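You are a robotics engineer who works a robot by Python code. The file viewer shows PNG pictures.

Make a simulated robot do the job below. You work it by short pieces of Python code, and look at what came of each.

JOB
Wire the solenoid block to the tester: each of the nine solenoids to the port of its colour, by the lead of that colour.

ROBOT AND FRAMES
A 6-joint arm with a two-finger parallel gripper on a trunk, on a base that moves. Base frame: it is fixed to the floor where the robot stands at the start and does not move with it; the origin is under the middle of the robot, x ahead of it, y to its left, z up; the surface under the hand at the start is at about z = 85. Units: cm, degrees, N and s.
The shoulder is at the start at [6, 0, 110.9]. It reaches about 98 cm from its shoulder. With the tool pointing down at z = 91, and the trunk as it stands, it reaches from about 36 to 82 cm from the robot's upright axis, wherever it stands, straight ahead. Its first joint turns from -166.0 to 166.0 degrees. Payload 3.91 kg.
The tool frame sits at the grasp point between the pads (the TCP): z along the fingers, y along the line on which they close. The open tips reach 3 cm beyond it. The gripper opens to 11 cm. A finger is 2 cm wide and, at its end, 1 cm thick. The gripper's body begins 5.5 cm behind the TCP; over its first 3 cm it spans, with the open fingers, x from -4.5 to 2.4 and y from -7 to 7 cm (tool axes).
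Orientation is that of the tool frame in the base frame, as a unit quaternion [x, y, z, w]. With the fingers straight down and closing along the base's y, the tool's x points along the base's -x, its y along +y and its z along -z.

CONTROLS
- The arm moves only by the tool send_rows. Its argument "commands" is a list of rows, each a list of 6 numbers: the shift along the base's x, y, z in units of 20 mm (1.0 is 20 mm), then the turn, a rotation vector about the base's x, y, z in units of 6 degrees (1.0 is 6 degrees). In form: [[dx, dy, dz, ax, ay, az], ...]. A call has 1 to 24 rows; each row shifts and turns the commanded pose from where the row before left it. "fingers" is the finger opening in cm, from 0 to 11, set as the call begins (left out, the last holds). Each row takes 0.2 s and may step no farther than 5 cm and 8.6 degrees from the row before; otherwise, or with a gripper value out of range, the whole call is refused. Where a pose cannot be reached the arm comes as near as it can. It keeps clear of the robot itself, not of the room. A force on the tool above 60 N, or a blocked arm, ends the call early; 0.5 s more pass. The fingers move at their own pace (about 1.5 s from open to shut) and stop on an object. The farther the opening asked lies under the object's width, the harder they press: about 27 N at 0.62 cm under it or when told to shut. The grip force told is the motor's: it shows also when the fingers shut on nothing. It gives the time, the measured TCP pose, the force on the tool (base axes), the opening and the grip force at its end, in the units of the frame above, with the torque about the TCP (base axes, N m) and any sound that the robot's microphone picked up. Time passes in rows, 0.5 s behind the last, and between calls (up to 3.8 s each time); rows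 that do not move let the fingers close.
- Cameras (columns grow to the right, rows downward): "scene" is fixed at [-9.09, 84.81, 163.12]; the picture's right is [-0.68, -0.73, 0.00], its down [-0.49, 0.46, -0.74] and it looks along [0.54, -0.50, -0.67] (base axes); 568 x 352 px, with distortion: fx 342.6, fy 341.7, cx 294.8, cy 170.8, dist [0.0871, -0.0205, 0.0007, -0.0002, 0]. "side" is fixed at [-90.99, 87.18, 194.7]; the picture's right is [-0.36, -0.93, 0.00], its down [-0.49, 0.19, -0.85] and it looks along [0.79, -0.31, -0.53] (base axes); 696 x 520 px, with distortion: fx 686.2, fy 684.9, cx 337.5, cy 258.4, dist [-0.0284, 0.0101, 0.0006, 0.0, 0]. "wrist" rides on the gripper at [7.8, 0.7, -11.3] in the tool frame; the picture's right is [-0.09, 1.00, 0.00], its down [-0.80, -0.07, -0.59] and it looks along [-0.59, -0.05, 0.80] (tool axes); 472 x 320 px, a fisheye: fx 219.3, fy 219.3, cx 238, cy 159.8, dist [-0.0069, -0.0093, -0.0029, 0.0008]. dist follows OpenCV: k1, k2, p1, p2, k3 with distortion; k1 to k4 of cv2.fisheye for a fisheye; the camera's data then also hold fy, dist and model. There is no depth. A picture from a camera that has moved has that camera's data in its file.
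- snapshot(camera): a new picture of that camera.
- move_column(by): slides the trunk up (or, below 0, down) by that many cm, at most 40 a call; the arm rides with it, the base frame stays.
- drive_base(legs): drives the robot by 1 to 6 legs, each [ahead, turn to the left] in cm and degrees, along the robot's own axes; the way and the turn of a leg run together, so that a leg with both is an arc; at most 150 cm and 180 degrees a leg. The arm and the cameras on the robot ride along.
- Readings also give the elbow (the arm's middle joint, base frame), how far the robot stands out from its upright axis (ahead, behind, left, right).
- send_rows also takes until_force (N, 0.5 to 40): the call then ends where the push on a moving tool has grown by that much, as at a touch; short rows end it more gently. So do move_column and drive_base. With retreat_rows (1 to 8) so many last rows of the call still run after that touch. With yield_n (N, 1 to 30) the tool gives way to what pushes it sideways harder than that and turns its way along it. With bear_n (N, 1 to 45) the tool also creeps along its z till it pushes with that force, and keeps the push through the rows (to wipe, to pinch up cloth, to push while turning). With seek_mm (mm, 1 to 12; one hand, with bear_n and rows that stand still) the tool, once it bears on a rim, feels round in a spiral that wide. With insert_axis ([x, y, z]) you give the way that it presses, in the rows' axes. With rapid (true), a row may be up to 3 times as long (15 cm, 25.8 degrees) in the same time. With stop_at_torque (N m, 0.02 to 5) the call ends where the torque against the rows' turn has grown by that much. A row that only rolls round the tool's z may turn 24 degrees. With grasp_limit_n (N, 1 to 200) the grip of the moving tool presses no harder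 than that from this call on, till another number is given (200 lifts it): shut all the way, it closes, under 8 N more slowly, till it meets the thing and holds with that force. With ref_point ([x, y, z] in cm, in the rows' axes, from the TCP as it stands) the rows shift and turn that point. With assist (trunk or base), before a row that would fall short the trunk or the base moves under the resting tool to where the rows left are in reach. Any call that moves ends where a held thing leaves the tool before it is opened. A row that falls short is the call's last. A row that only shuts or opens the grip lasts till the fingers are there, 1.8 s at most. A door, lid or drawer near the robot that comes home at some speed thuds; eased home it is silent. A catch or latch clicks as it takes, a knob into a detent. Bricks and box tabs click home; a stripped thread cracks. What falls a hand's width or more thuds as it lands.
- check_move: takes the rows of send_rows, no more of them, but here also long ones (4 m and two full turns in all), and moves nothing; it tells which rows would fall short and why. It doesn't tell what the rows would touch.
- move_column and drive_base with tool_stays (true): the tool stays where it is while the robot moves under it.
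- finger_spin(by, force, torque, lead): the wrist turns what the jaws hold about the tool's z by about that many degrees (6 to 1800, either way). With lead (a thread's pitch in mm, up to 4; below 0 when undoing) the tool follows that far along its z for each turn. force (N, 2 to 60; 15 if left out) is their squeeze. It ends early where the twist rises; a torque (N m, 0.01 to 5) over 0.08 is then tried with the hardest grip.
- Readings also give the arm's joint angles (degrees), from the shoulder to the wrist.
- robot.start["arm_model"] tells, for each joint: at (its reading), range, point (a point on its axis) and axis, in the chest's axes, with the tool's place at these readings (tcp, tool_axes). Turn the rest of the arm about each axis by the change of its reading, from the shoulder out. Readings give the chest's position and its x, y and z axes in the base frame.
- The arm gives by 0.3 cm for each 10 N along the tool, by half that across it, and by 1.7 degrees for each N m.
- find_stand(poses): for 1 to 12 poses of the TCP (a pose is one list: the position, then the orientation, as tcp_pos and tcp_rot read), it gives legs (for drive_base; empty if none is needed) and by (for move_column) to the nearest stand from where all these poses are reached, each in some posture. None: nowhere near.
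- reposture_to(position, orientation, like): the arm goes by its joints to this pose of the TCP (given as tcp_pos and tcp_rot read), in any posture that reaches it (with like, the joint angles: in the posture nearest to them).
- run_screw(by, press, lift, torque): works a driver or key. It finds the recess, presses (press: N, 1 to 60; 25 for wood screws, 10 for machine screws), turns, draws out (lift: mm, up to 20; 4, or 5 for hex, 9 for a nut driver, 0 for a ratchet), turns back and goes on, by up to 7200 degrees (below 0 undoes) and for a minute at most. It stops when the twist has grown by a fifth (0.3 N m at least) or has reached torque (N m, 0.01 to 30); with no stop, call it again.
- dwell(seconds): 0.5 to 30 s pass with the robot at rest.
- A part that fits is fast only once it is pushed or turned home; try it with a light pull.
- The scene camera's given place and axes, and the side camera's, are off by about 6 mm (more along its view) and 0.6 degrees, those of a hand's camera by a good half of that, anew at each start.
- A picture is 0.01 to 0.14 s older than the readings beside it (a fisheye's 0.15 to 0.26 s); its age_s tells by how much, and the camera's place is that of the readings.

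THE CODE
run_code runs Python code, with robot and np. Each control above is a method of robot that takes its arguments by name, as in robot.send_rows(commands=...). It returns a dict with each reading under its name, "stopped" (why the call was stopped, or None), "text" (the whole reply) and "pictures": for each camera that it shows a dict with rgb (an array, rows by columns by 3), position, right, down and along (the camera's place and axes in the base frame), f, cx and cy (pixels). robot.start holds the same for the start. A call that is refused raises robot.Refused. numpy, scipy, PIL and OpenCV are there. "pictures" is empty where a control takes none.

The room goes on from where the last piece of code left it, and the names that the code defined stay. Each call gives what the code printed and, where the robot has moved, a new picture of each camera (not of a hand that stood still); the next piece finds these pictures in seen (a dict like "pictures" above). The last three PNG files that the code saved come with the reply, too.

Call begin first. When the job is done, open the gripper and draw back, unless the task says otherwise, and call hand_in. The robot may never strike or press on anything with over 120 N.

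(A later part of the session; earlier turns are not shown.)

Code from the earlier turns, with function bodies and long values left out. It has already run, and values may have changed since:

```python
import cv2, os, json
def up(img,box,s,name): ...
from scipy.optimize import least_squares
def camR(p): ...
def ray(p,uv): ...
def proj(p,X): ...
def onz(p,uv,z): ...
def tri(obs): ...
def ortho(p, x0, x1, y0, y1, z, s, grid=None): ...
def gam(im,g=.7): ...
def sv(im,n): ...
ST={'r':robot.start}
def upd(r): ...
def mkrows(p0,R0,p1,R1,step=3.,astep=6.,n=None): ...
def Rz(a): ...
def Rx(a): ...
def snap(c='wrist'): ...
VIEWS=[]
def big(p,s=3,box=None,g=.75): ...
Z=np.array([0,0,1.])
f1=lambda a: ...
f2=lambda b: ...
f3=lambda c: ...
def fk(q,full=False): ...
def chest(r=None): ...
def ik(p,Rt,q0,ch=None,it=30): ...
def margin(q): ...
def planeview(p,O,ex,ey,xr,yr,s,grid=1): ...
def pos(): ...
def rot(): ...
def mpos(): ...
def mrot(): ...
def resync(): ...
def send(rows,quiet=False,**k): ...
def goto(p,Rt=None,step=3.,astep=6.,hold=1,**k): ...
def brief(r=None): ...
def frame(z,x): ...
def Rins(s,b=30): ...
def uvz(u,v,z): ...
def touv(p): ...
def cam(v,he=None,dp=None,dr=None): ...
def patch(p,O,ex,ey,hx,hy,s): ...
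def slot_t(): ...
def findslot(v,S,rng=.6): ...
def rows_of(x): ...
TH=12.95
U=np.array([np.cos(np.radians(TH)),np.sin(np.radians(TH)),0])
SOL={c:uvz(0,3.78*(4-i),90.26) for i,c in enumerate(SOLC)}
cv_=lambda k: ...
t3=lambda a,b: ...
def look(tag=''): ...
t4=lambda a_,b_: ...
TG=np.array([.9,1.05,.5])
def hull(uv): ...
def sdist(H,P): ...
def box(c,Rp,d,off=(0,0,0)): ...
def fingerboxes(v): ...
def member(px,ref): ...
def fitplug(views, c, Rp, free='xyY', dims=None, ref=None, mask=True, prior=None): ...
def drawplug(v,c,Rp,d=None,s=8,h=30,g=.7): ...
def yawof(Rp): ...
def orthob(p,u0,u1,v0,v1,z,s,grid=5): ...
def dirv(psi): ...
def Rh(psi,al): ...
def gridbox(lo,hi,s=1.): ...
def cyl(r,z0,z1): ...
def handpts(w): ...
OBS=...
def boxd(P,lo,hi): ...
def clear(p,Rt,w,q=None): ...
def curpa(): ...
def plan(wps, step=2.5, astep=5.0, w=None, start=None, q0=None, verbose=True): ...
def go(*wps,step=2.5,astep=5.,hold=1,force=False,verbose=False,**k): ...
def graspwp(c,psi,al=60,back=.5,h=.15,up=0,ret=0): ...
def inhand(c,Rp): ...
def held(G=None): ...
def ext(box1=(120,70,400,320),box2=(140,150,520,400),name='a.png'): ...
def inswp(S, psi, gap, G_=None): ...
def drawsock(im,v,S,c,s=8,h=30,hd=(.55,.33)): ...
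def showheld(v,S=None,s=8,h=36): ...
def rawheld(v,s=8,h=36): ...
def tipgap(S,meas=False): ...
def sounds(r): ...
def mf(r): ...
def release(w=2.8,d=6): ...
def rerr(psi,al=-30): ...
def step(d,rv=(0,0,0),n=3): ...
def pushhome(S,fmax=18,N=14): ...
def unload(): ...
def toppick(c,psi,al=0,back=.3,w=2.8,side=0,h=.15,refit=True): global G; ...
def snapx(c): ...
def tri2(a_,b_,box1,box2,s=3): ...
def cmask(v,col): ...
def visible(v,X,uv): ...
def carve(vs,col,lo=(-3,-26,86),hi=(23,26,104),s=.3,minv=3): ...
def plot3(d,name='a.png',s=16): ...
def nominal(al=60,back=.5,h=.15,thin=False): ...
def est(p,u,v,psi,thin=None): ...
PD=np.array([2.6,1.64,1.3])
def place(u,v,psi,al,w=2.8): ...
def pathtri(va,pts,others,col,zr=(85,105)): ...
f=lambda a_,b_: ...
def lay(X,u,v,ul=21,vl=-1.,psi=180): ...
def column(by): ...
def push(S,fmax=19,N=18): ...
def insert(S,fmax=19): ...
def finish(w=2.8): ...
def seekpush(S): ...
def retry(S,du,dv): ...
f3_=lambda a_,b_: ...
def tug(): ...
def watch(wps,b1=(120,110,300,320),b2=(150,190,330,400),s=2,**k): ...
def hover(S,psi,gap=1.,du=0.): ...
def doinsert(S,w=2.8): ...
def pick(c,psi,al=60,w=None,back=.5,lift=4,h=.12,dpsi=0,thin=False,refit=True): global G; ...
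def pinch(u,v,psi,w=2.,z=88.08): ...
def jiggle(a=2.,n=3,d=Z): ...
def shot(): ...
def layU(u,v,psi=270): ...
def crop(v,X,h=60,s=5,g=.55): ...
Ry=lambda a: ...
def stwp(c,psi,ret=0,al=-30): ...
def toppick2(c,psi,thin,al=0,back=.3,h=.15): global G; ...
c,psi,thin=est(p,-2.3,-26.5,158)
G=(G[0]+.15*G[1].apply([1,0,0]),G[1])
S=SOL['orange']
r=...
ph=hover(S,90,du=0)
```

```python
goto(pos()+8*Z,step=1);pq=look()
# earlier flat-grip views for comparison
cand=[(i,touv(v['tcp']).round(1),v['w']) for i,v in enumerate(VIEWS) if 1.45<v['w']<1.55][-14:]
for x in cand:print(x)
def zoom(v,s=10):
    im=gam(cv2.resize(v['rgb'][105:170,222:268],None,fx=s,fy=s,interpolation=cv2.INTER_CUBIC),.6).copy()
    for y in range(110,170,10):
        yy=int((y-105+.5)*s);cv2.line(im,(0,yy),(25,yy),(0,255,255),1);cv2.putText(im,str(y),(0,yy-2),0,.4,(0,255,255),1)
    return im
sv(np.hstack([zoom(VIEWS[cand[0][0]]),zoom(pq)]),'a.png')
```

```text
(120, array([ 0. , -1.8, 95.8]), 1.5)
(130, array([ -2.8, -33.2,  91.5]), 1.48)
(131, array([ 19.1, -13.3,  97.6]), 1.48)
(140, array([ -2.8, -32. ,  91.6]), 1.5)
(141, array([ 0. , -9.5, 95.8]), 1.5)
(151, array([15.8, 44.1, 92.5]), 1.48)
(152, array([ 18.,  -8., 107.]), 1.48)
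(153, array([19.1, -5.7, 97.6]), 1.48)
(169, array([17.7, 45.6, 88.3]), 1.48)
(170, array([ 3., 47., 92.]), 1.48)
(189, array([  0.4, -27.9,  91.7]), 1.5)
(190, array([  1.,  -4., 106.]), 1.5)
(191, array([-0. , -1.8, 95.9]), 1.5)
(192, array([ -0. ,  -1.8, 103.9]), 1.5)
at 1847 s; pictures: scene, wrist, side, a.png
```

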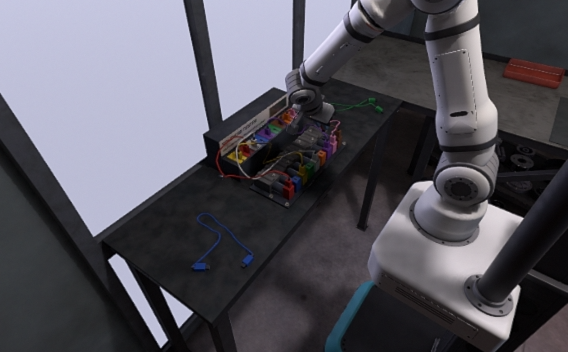

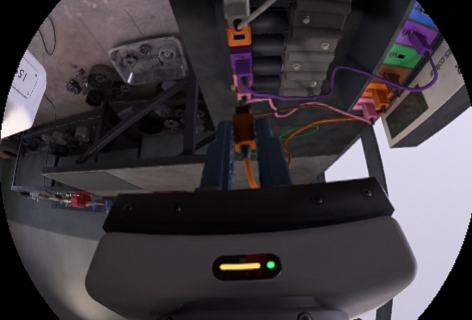

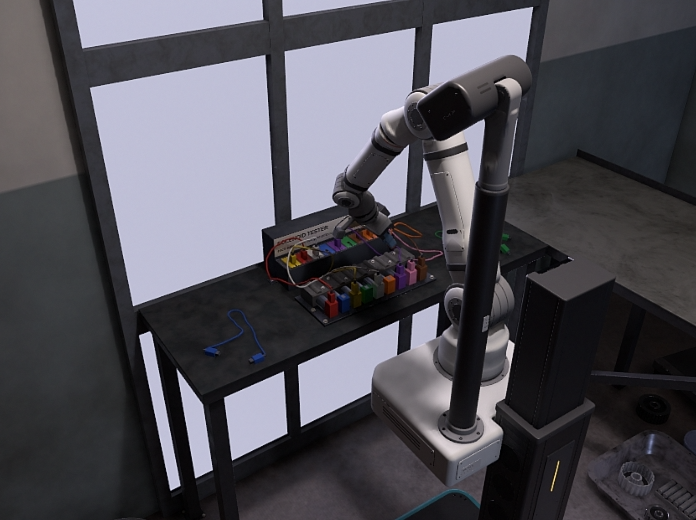

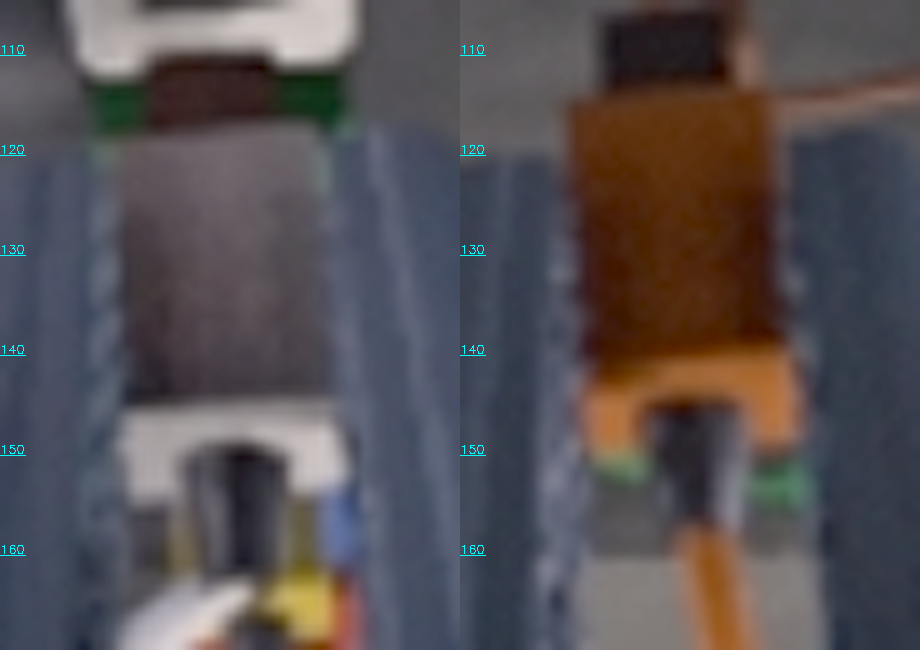

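```python
def edges(Gx,v):
    c_,R_=v['tcp']+v['R'].apply(Gx[0]),v['R']*Gx[1]
    P_=np.array([[2.2,0,TG[2]/2],[PD[0]/2,0,PD[2]/2],[-PD[0]/2,0,PD[2]/2],[-PD[0]/2,0,-PD[2]/2]])
    return proj(v,c_+R_.apply(P_))[:,1]
G60=nominal(60,.5,.12);G55=nominal(55,.5,.12)
bias=np.array([109.8,117.3,145,154.3])-edges(G60,pq);print('bias',bias,PD,TG)
obs=np.array([105.7,113.8,140.2,149.9])-bias
def mk(x): return (G55[0]+G55[1].apply([x[0],0,x[1]]),G55[1]*Ry(x[2]))
s_=least_squares(lambda x:np.r_[(edges(mk(x),pq)-obs)/.5,(x[0]-.1)/.15,x[1]/.12,x[2]/8],np.zeros(3));print(s_.x,s_.fun.round(1))
G=mk(s_.x);print(inswp(S,90,1))
sv(np.hstack([showheld(pq,s=8,h=34),rawheld(pq,s=8,h=34)]),'a.png')
```

```text
bias [-1.51 -0.42 -3.06 -1.31] [2.6  1.64 1.3 ] [0.9  1.05 0.5 ]
[0.23 0.01 4.91] [ 0.6 -1.   0.5  0.2  0.8  0.1  0.6]
[ -0.    -1.93  96.11  90.   -30.09]
at 1847 s; pictures: a.png
```

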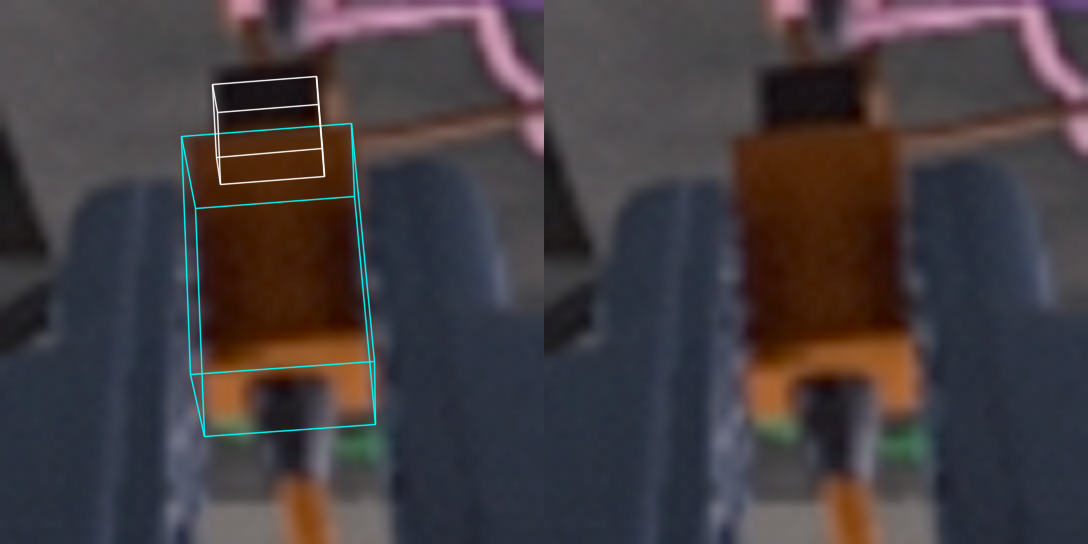

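```python
G=mk([.22,.02,6.5])
ph=hover(S,90,du=0)
i1=doinsert(S)
sv(i1,'a.png')
```

```text
plan ok n 2 margin 23 err 0.00 jump 4 minJ6 48 q [ -4.  17.   0. 124. -40.  48. 122.] {}
touch [-0.03 -0.11 -0.12] [-0.5, 0.6, 1.0] []
-0.14:-0,-0,3 -0.20:-0,-0,4 -0.24:1,-3,5 -0.26:3,-2,6 -0.31:-0,-1,8 -0.54:1,-0,10 -0.44:-0,-2,13 -0.84:2,-0,10 -0.91:1,-0,10 [-0.07 -0.11 -0.91] ['heard: snap']
tug [0.8, -2.5] rise 0.01 []
at 1871 s; pictures: scene, wrist, side, b.png, a.png
```

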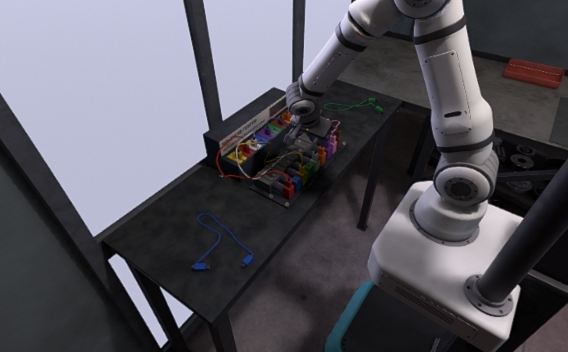

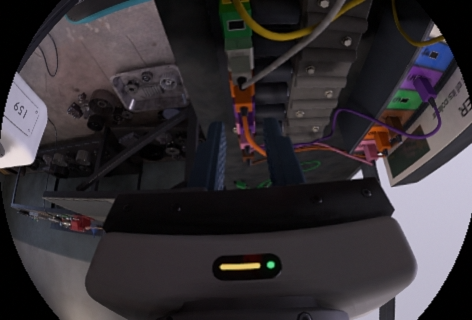

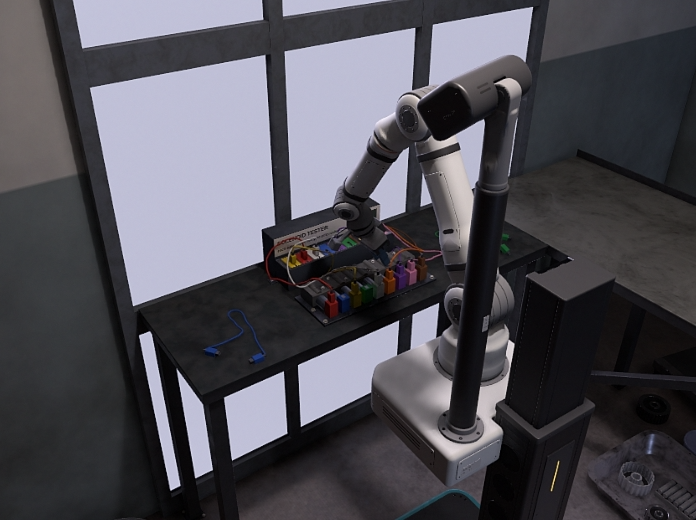

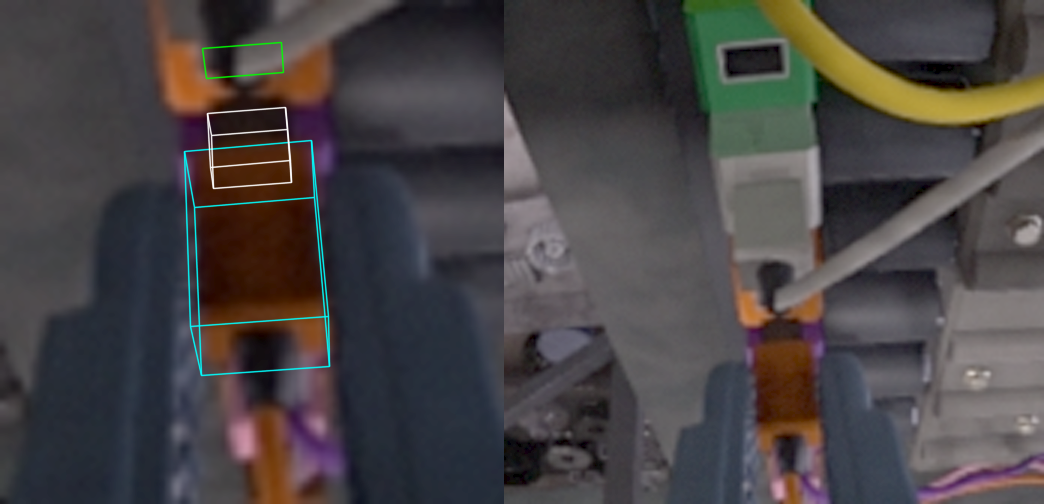

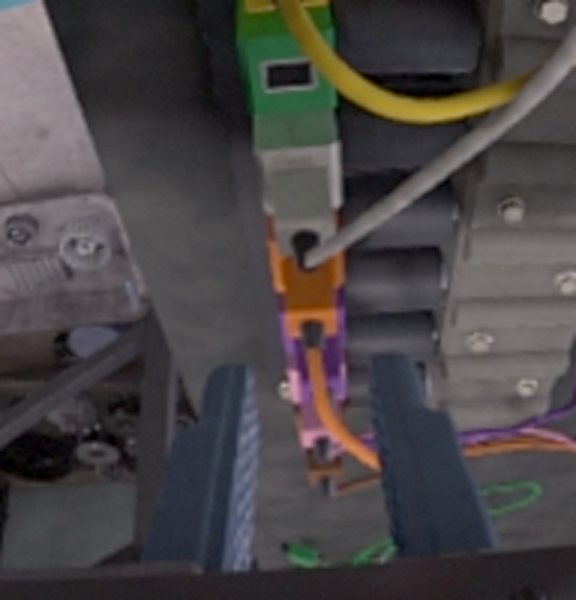

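```python
r=go((-.5,2,110,90,-25),step=1,until_force=3);print(r['stopped'])
go((8,-3,117,150,0),(11,-5,116,180,0),step=2,verbose=True,fingers=9,hold=2);pw=look()
go((8,-35,114,180,0),(4,-46,100,180,0),step=2.5,verbose=True,hold=2,fingers=9)
p=look()
sv(orthob(pw,-4,26,-34,22,93,17),'b.png')
sv(orthob(p,-9,22,-62,-28,85.8,22),'a.png')
```

```text
None
plan ok n 19 margin 27 err 0.01 jump 8 minJ6 51 q [ 11.  21.   0.  91.  -0.  68. -12.] {}
plan ok n 21 margin 40 err 0.00 jump 4 minJ6 65 q [ 47.  52.   0.  62.   0.  65. -49.] {}
at 1885 s; pictures: scene, wrist, side, b.png, a.png
```

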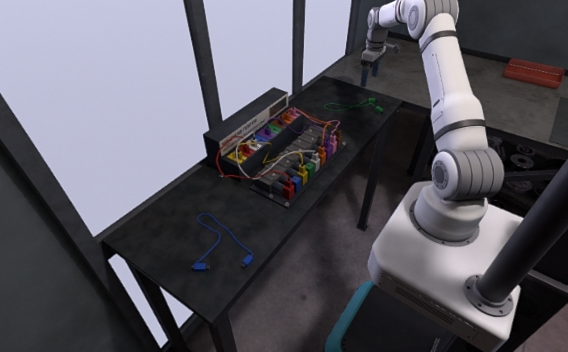

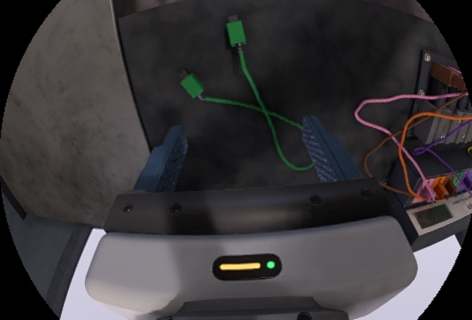

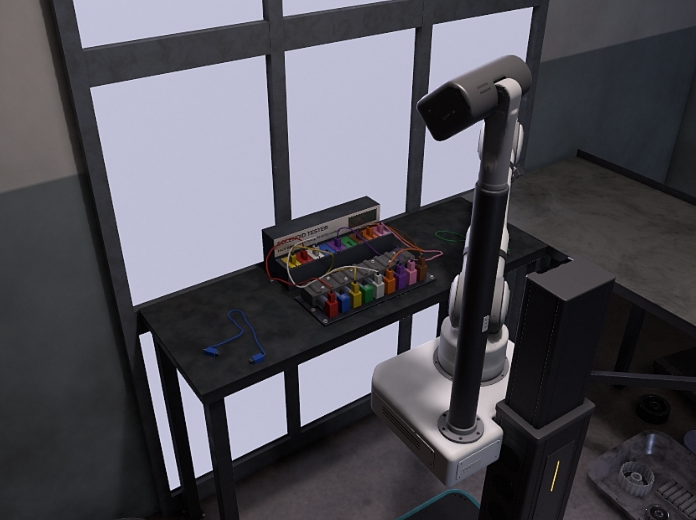

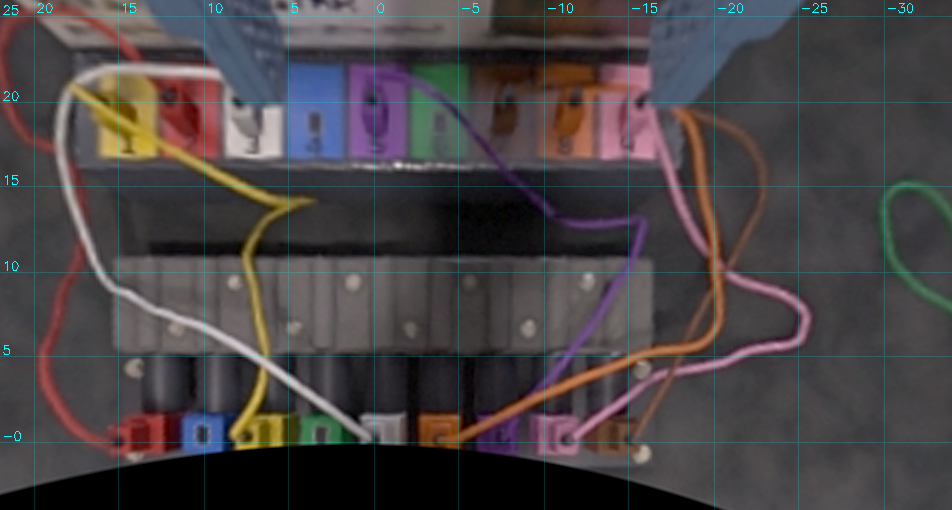

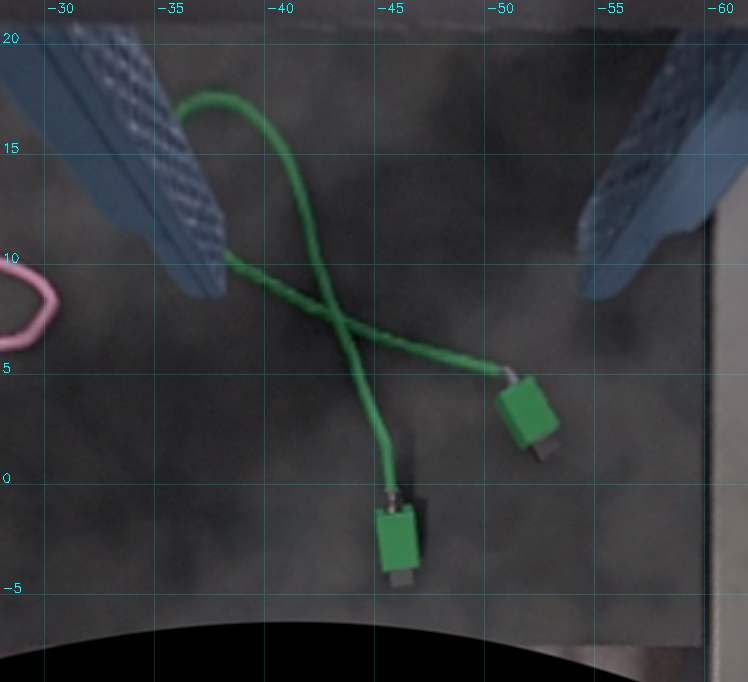

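```python
for i in range(180,len(VIEWS)): print(i,touv(VIEWS[i]['tcp']).round(1),touv(VIEWS[i]['position']).round(1))
```

```text
180 [ 15.9 -11.3 106. ] [  3.3 -11.  111.9]
181 [ 17.5 -11.3  97.6] [  4.8 -10.9 103.5]
182 [ 15.2 -11.5 100.9] [  2.6 -11.1 106.8]
183 [  2.9 -31.   99.1] [ -5.1 -30.6 110.5]
184 [ -1.3 -31.8  91.2] [ -8.9 -34.1 102.6]
185 [ -1.5 -31.9  88.2] [ -9.2 -34.2  99.6]
186 [ -3.  -30.7  93.3] [ -2.6 -27.1 106.8]
187 [  0.2 -27.9  91.5] [  4.7 -29.4 104.6]
188 [  0.4 -27.9  87.7] [  4.9 -29.4 100.8]
189 [  0.4 -27.9  91.7] [  4.9 -29.4 104.8]
190 [  1.  -4. 106.] [  1.4   9.1 110.8]
191 [-0.  -1.8 95.9] [  0.4  11.3 100.6]
192 [ -0.   -1.8 103.9] [  0.4  11.3 108.6]
193 [-0.  -2.1 96.2] [  0.4  10.4 102.4]
194 [-0.2  0.2 99.5] [  0.2  12.7 105.7]
195 [ 11.  -5. 116.] [  3.   -4.6 127.4]
196 [  4. -46. 100.] [ -4.  -45.6 111.4]
at 1885 s; pictures: none, as the robot has not moved
```

```python
pts=[proj(pw,uvz(u,v,93))[0] for u,v in((21.7,-.8),(21.3,-2.2),(20.3,-3.8),(19,-5.3),(17.2,-7),(15,-8.8),(13.3,-10.5))]
try:
    T=pathtri(pw,pts,[VIEWS[194],VIEWS[192]],'purple',zr=(92,104))
except Exception as e: print(e)
sv(np.hstack([crop(v,uvz(19,-3,96),60,4,.6)[0] for v in(pw,VIEWS[194],VIEWS[182])]),'a.png')
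```

```text
[22.24 -0.69 92.  ] -8.6
[21.83 -2.13 92.  ] -7.9
[18.34 -3.9  96.9 ] -3.0
[17.81 -5.25 95.55] -3.2
[17.03 -6.97 93.4 ] -1.6
[15.35 -8.92 92.  ] 10.1
[ 13.6  -10.67  92.  ] 26.3
at 1885 s; pictures: a.png
```

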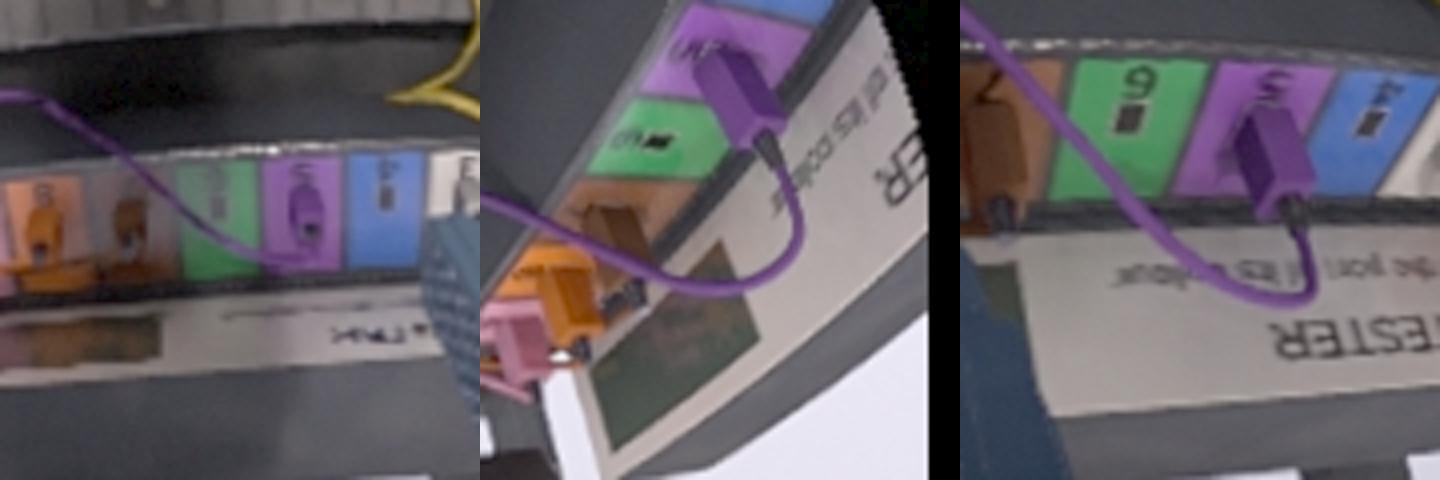

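```python
def cpts(v,X,pts,xo,h=60,s=4):
    o=np.array(crop(v,X,h,s)[1]);return (np.array(pts,float)-[xo,0]+.5)/s-.5+o
Xc=uvz(19,-3,96)
c1=cpts(VIEWS[194],Xc,[(778,170),(793,200),(799,232),(790,262),(762,283),(725,290),(680,282),(630,262),(580,240),(530,220),(482,202)],480)
c2=cpts(VIEWS[182],Xc,[(1303,232),(1311,262),(1310,290),(1292,302),(1255,298),(1210,275),(1165,235),(1110,180),(1060,120),(1010,62),(962,12)],960)
c0=cpts(pw,Xc,[(315,240),(312,256),(298,263),(265,260),(235,246),(200,222),(165,190),(130,160),(90,128),(45,97)],0)
dens=lambda c_:np.vstack([np.linspace(a,b,20) for a,b in zip(c_[:-1],c_[1:])])
for uv in c1:
    zs=np.arange(90,104,.05);X=np.array([onz(VIEWS[194],uv,z)[0] for z in zs])
    d=sum(np.linalg.norm(proj(v,X)[:,None]-dens(cc)[None],axis=2).min(1) for v,cc in((pw,c0),(VIEWS[182],c2)))
    i=d.argmin();print(touv(X[i]),d[i].round(1))
```

```text
[19.26 -0.1  95.6 ] 1.0
[19.29 -0.11 96.5 ] 1.1
[19.29 -0.41 97.25] 0.8
[19.22 -1.09 97.7 ] 1.1
[18.93 -2.14 97.7 ] 1.1
[18.56 -3.28 97.25] 0.5
[18.02 -4.4  96.35] 0.8
[17.51 -5.64 94.95] 1.0
[16.81 -6.72 93.5 ] 0.8
[16.1  -7.94 91.95] 0.7
[15.18 -8.92 90.55] 15.4
at 1885 s; pictures: none, as the robot has not moved
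```

```python
go((4,-40,114,180,0),(4,0,118,180,0),(6,36,114,180,0),(6,42,99,180,0),step=3,verbose=True,hold=2,fingers=9)
p=look()
sv(orthob(p,-9,22,20,56,85.8,22),'a.png')
```

```text
plan ok n 39 margin 39 err 0.00 jump 6 minJ6 52 q [-38.  39.   0.  89.   0.  52.  37.] {}
at 1894 s; pictures: scene, wrist, side, a.png
```

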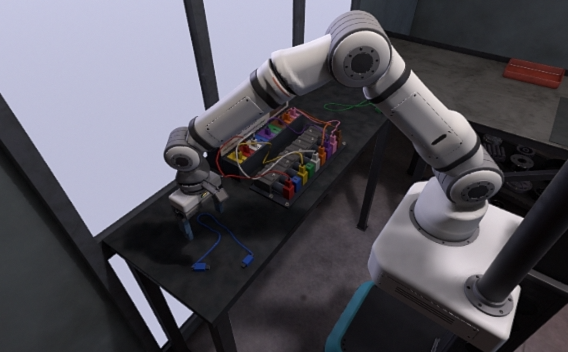

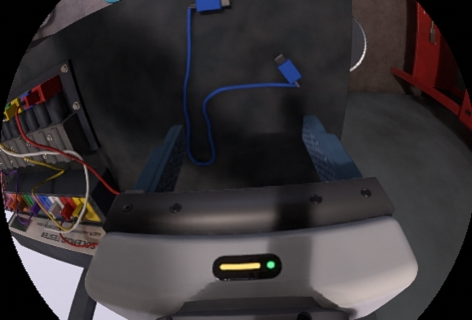

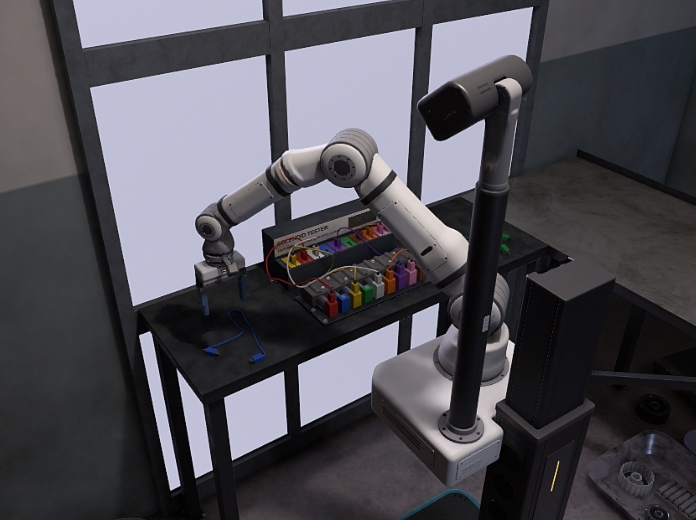

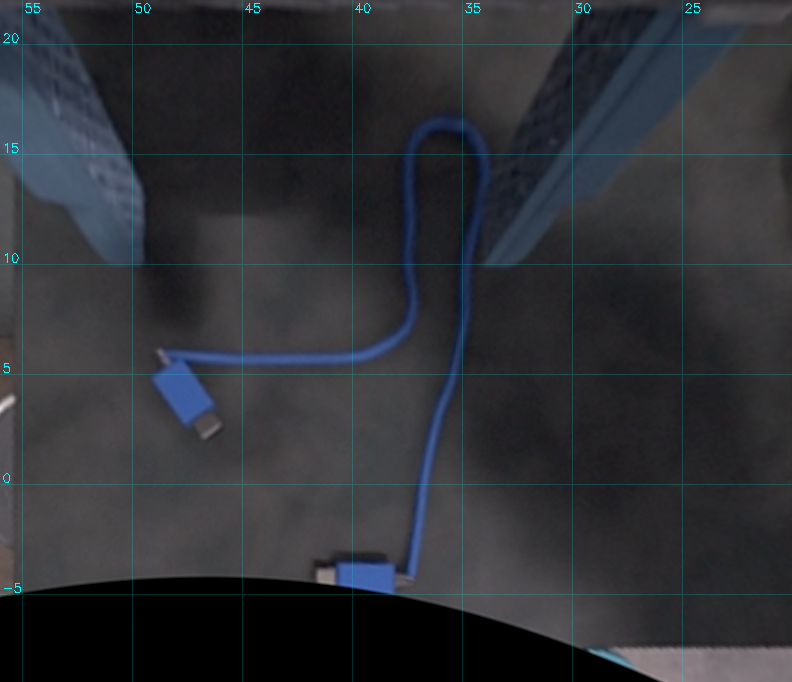

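```python
c=uvz(-4.3,39.4,85.62)
go((0,40,98,130,0),graspwp(c,90,20,up=5),fingers=5,hold=2,verbose=True)
p=look()
c,psi,thin=est(p,-4.3,39.4,90)
sv(np.hstack([drawplug(p,c,Rz(TH+psi)*Rx(90*thin),s=6,h=34)]),'a.png')
for al in(50,55,60):
    ps,ok,q=plan([graspwp(c,psi,al,up=6),graspwp(c,psi,al,up=0)])
    cc,A=chest();pts=fk(q,True)[2];print(al,'wrist',touv(cc+A@pts[5]),'elbow',touv(cc+A@pts[3]))
print(OBS)
```

```text
plan ok n 20 margin 27 err 0.01 jump 9 minJ6 24 q [-35.  31.   0. 120.  45.  24.  83.] {}
plug flat [-4.45 39.66 85.62] 90.6 0.117
plug thin [-4.42 39.68 85.81] 90.1 0.309
plan ok n 10 margin 19 err 0.00 jump 13 minJ6 24 q [-24.  44.   0. 126. 104.  47.  12.] {'fing-bench': 0.2}
50 wrist [ -4.28  21.78 101.06] elbow [-13.4   17.92 136.91]
plan ok n 11 margin 19 err 0.00 jump 14 minJ6 24 q [-23.  47.   0. 126. 106.  53.   9.] {'fing-bench': 0.2}
55 wrist [-4.27 20.6  99.49] elbow [-12.17  17.51 135.71]
plan ok n 12 margin 19 err 0.00 jump 14 minJ6 24 q [-21.  49.   0. 126. 106.  58.   6.] {'bump-bench': 1.5, 'fing-bench': 0.2}
60 wrist [-4.26 19.58 97.81] elbow [-10.93  17.15 134.32]
{'bench': ([-9.5, -60, 80], [34, 58, 85]), 'block': ([-1.3, -17.3, 85], [12.5, 17.3, 90.3]), 'plate': ([-3, -19.5, 85], [13, 19.5, 85.9]), 'deck': ([16.4, -18.6, 85], [23.3, 18.6, 92.06]), 'wall': ([23.3, -18.6, 85], [29.8, 18.6, 98.5]), 'window': ([34, -150, 0], [60, 150, 250]), 'side': ([-80, -150, 60], [34, -60, 86])}
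at 1899 s; pictures: scene, wrist, side, a.png
```

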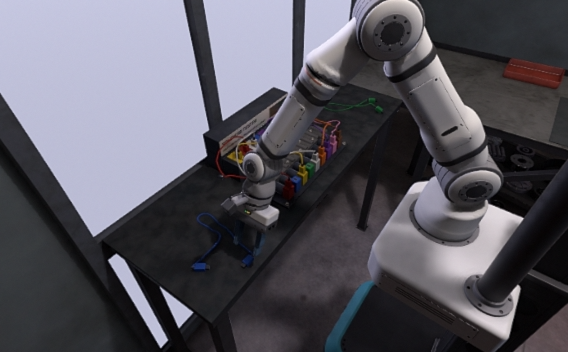

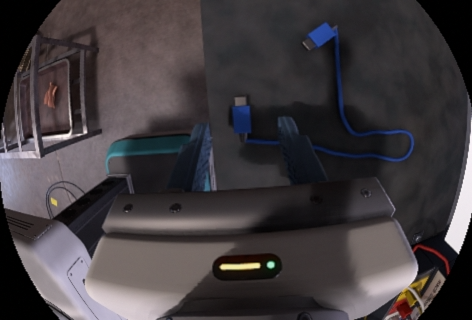

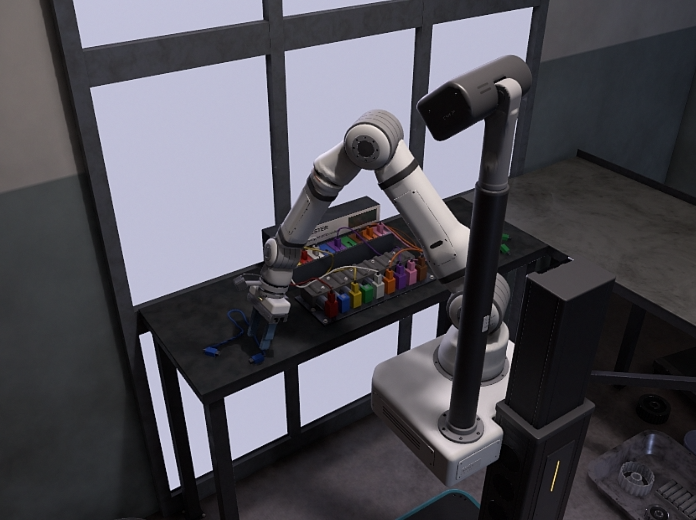

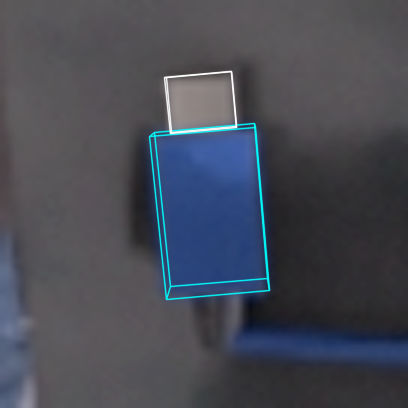

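```python
toppick2(c,90.5,False,al=10)
goto(pos()+2*Z,step=1)
go(graspwp(uvz(-3,35,0),180,10,up=2),step=1,astep=5)
place(-3,31,272,10,w=2.8)
go(graspwp(uvz(-3,31,0),270,20,up=5),fingers=5,hold=2)
p=look()
c,psi,thin=est(p,-3,31,270)
sv(np.hstack([drawplug(p,c,Rz(TH+psi)*Rx(90*thin),s=6,h=34)]),'a.png')
```

```text
refit [ 0.07 -0.06  0.  ] 0.14
w 1.49
STOP: stopped in row 8: the force on the tool changed by as much as was asked; the commanded pose now lies on the row's line, as far along as the tool got
plug flat [-3.64 26.9  85.62] 270.7 0.53
plug thin [-3.58 26.97 85.81] 270.7 0.549
at 1919 s; pictures: scene, wrist, side, b.png, a.png
```

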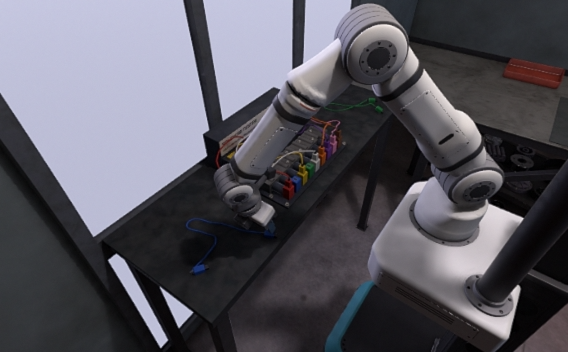

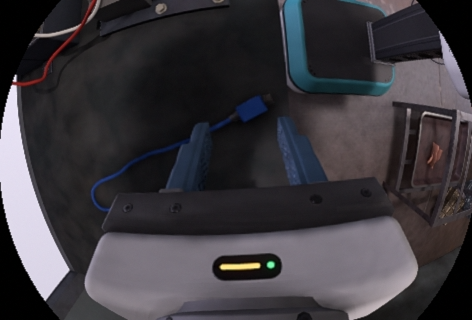

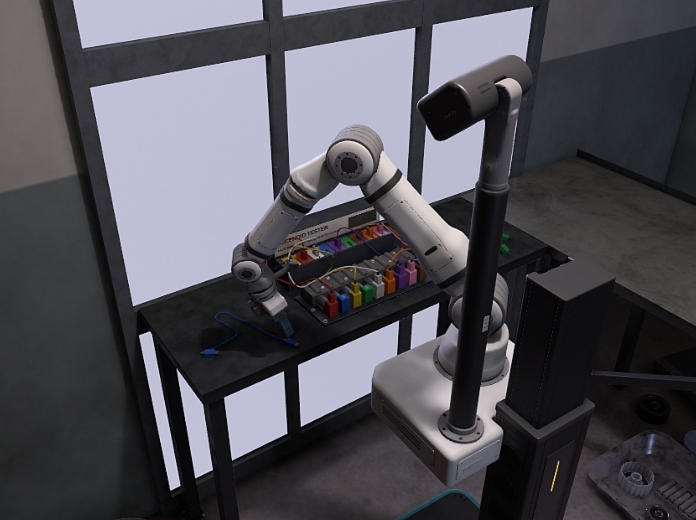

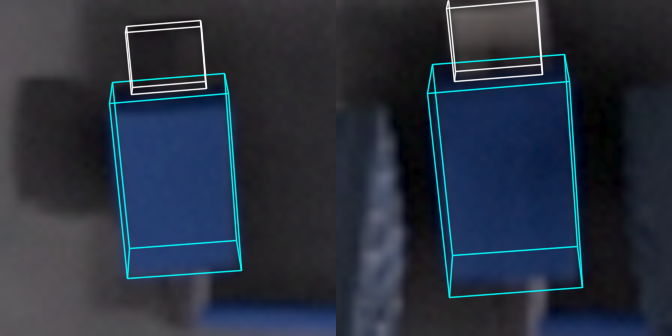

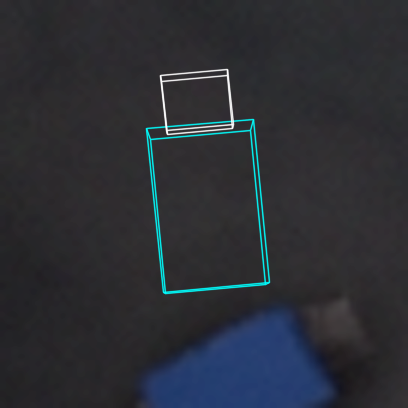

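```python
c,psi,thin=est(p,-3.8,30.1,212)
sv(np.hstack([drawplug(p,c,Rz(TH+psi)*Rx(90*thin),s=6,h=34),orthob(p,-9,8,20,42,85.8,24)]),'a.png')
for al in(55,60):
    print(al,end=' ');plan([graspwp(c,psi,al,up=6),graspwp(c,psi,al,up=0)])
```

```text
plug flat [-3.87 29.85 85.62] 203.7 0.155
plug thin [-3.86 29.84 85.81] 203.4 0.328
55 plan ok n 18 margin 17 err 0.00 jump 4 minJ6 53 q [-31.  63.   0.  78.   5.  94.   4.] {'fing-bench': 0.2}
60 plan ok n 19 margin 12 err 0.00 jump 4 minJ6 53 q [-31.  66.   0.  74.   5. 100.   4.] {'bump-bench': 1.5, 'fing-bench': 0.2}
at 1919 s; pictures: a.png
```

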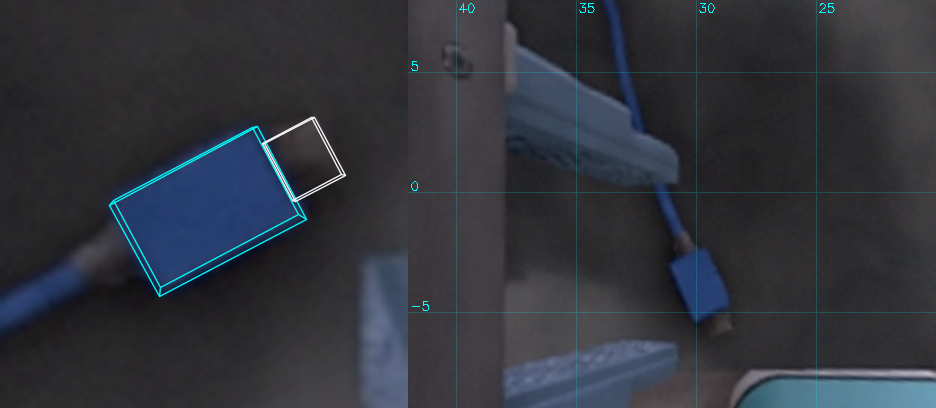

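```python
go((-3,31,96,215,25),step=2)
pick(c,204,60)
```

```text
refit [-0.    0.12  0.  ] 0.139
held w 1.52 26.1
at 1929 s; pictures: scene, wrist, side, c.png
```

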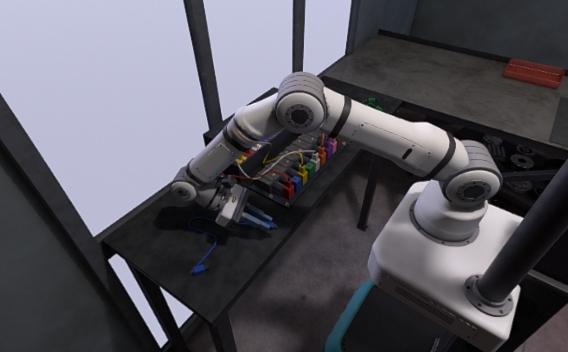

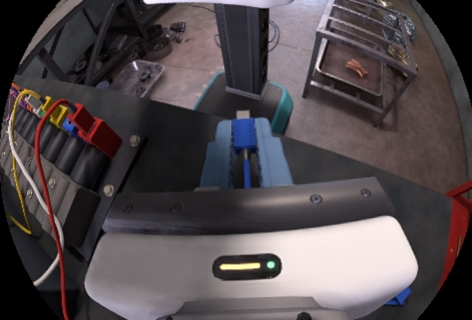

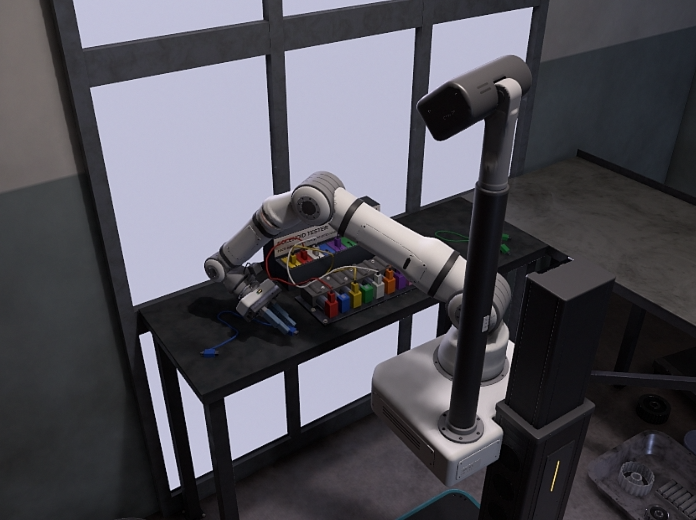

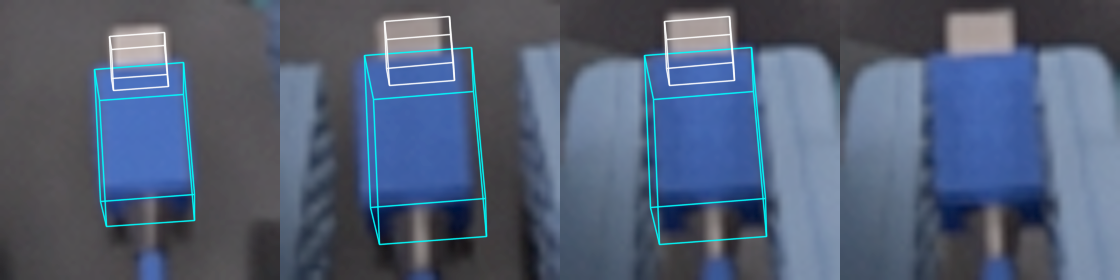

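```python
S=SOL['blue']
r=go((-2,29,98,225,30),(-1,22,104,255,-5),(-.5,12,104,270,-30),step=1.2,astep=4,until_force=3,verbose=True);print(r['stopped'])
if not r['stopped']:
    i0=big(look(),2,(130,0,350,252),.6);ph=hover(S,270,du=0);sv(i0,'a.png');print(ST['r']['wrist_force'])
```

```text
plan ok n 31 margin 16 err 0.00 jump 8 minJ6 39 q [   5.   17.    0.  124.   40.   50. -125.] {}
None
plan ok n 3 margin 23 err 0.01 jump 1 minJ6 50 q [   8.   18.    0.  123.   39.   51. -128.] {}
[0.1, 0.2, -0.4]
at 1945 s; pictures: scene, wrist, side, b.png, a.png
```

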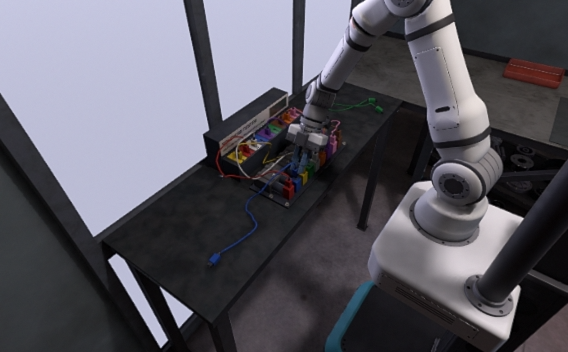

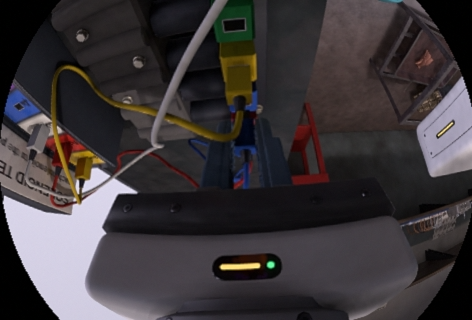

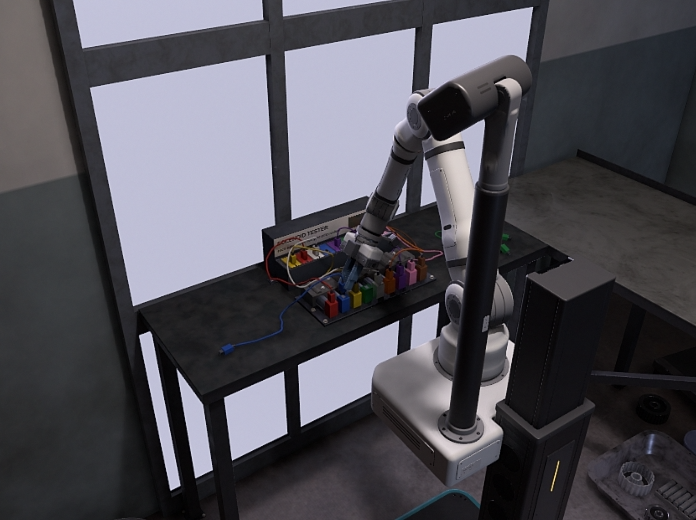

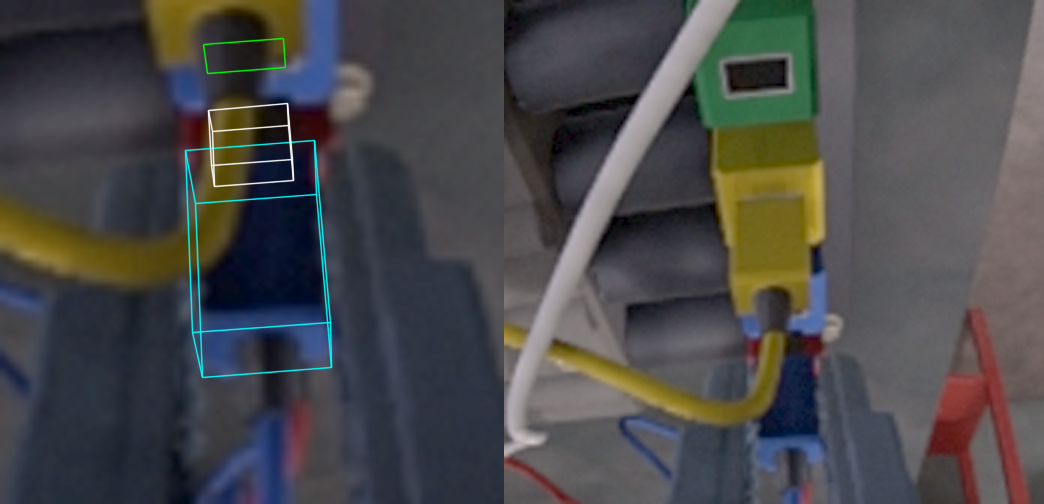

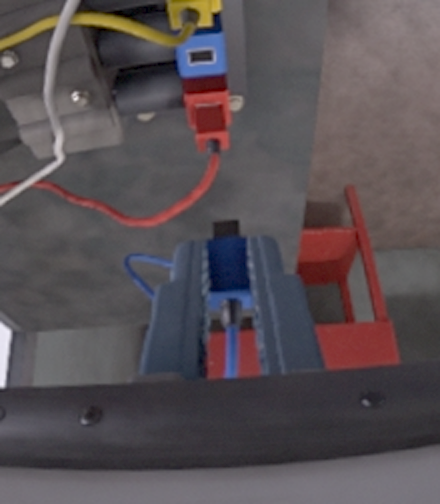

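```python
goto(pos()-.05*U)
i1=doinsert(S)
sv(i1,'a.png')
```

```text
touch [-0.05  0.12  0.05] [-0.8, -0.8, 0.4] []
-0.04:-1,-2,1 -0.07:0,-2,2 -0.27:1,-2,3 -0.35:-0,-0,4 -0.38:0,-0,6 -0.41:-0,0,8 -0.51:1,-2,10 -0.60:-0,0,12 -0.62:-0,0,13 -0.74:-0,0,10 -0.92:-0,0,10 [-0.01  0.07 -0.92] ['heard: snap']
tug [0.5, -5.2] rise 0.00 []
at 1967 s; pictures: scene, wrist, side, a.png
```

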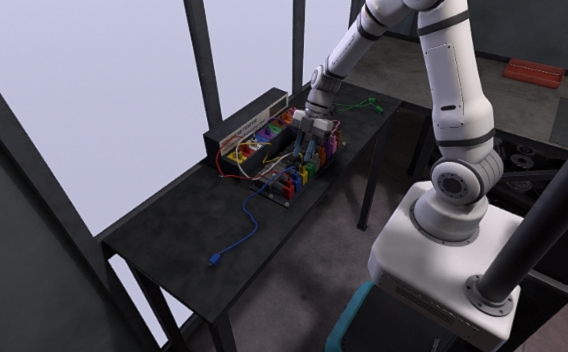

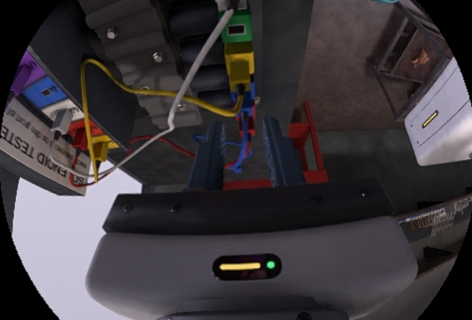

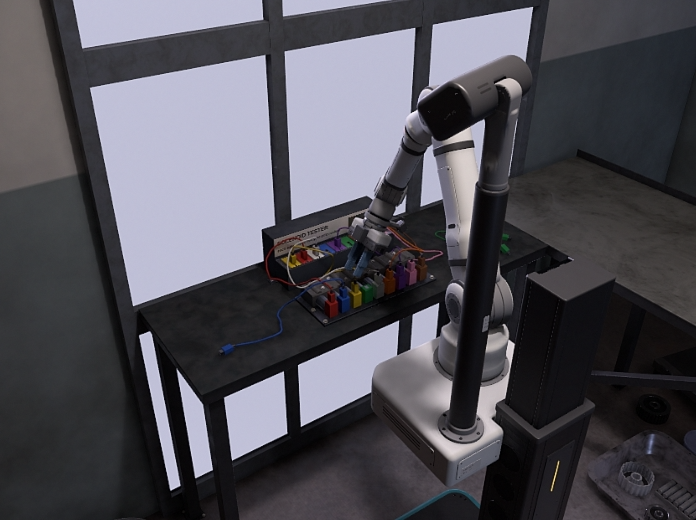

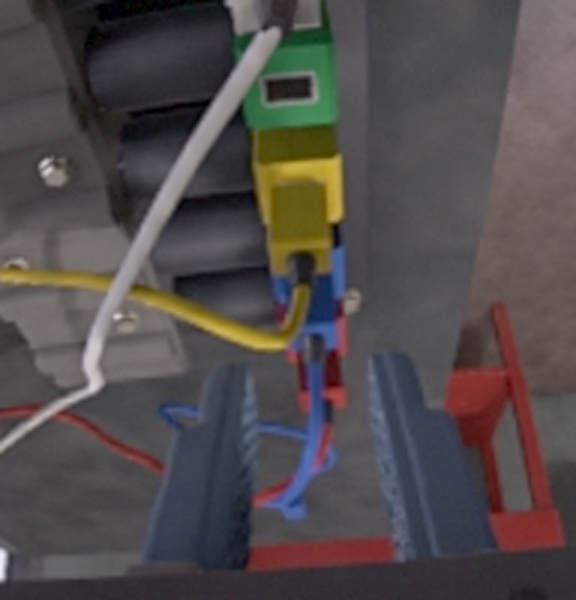

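```python
r=go((-.5,5,110,270,-25),step=1,until_force=3);print(r['stopped'])
go((4,20,113,220,0),(5,40,101,180,0),step=2.5,verbose=True,hold=2,fingers=9)
p=look()
sv(orthob(p,-9,22,10,56,85.8,20),'a.png')
```

```text
None
plan ok n 22 margin 27 err 0.00 jump 9 minJ6 49 q [-38.  35.   0.  93.  -0.  52.  36.] {}
at 1977 s; pictures: scene, wrist, side, a.png
```

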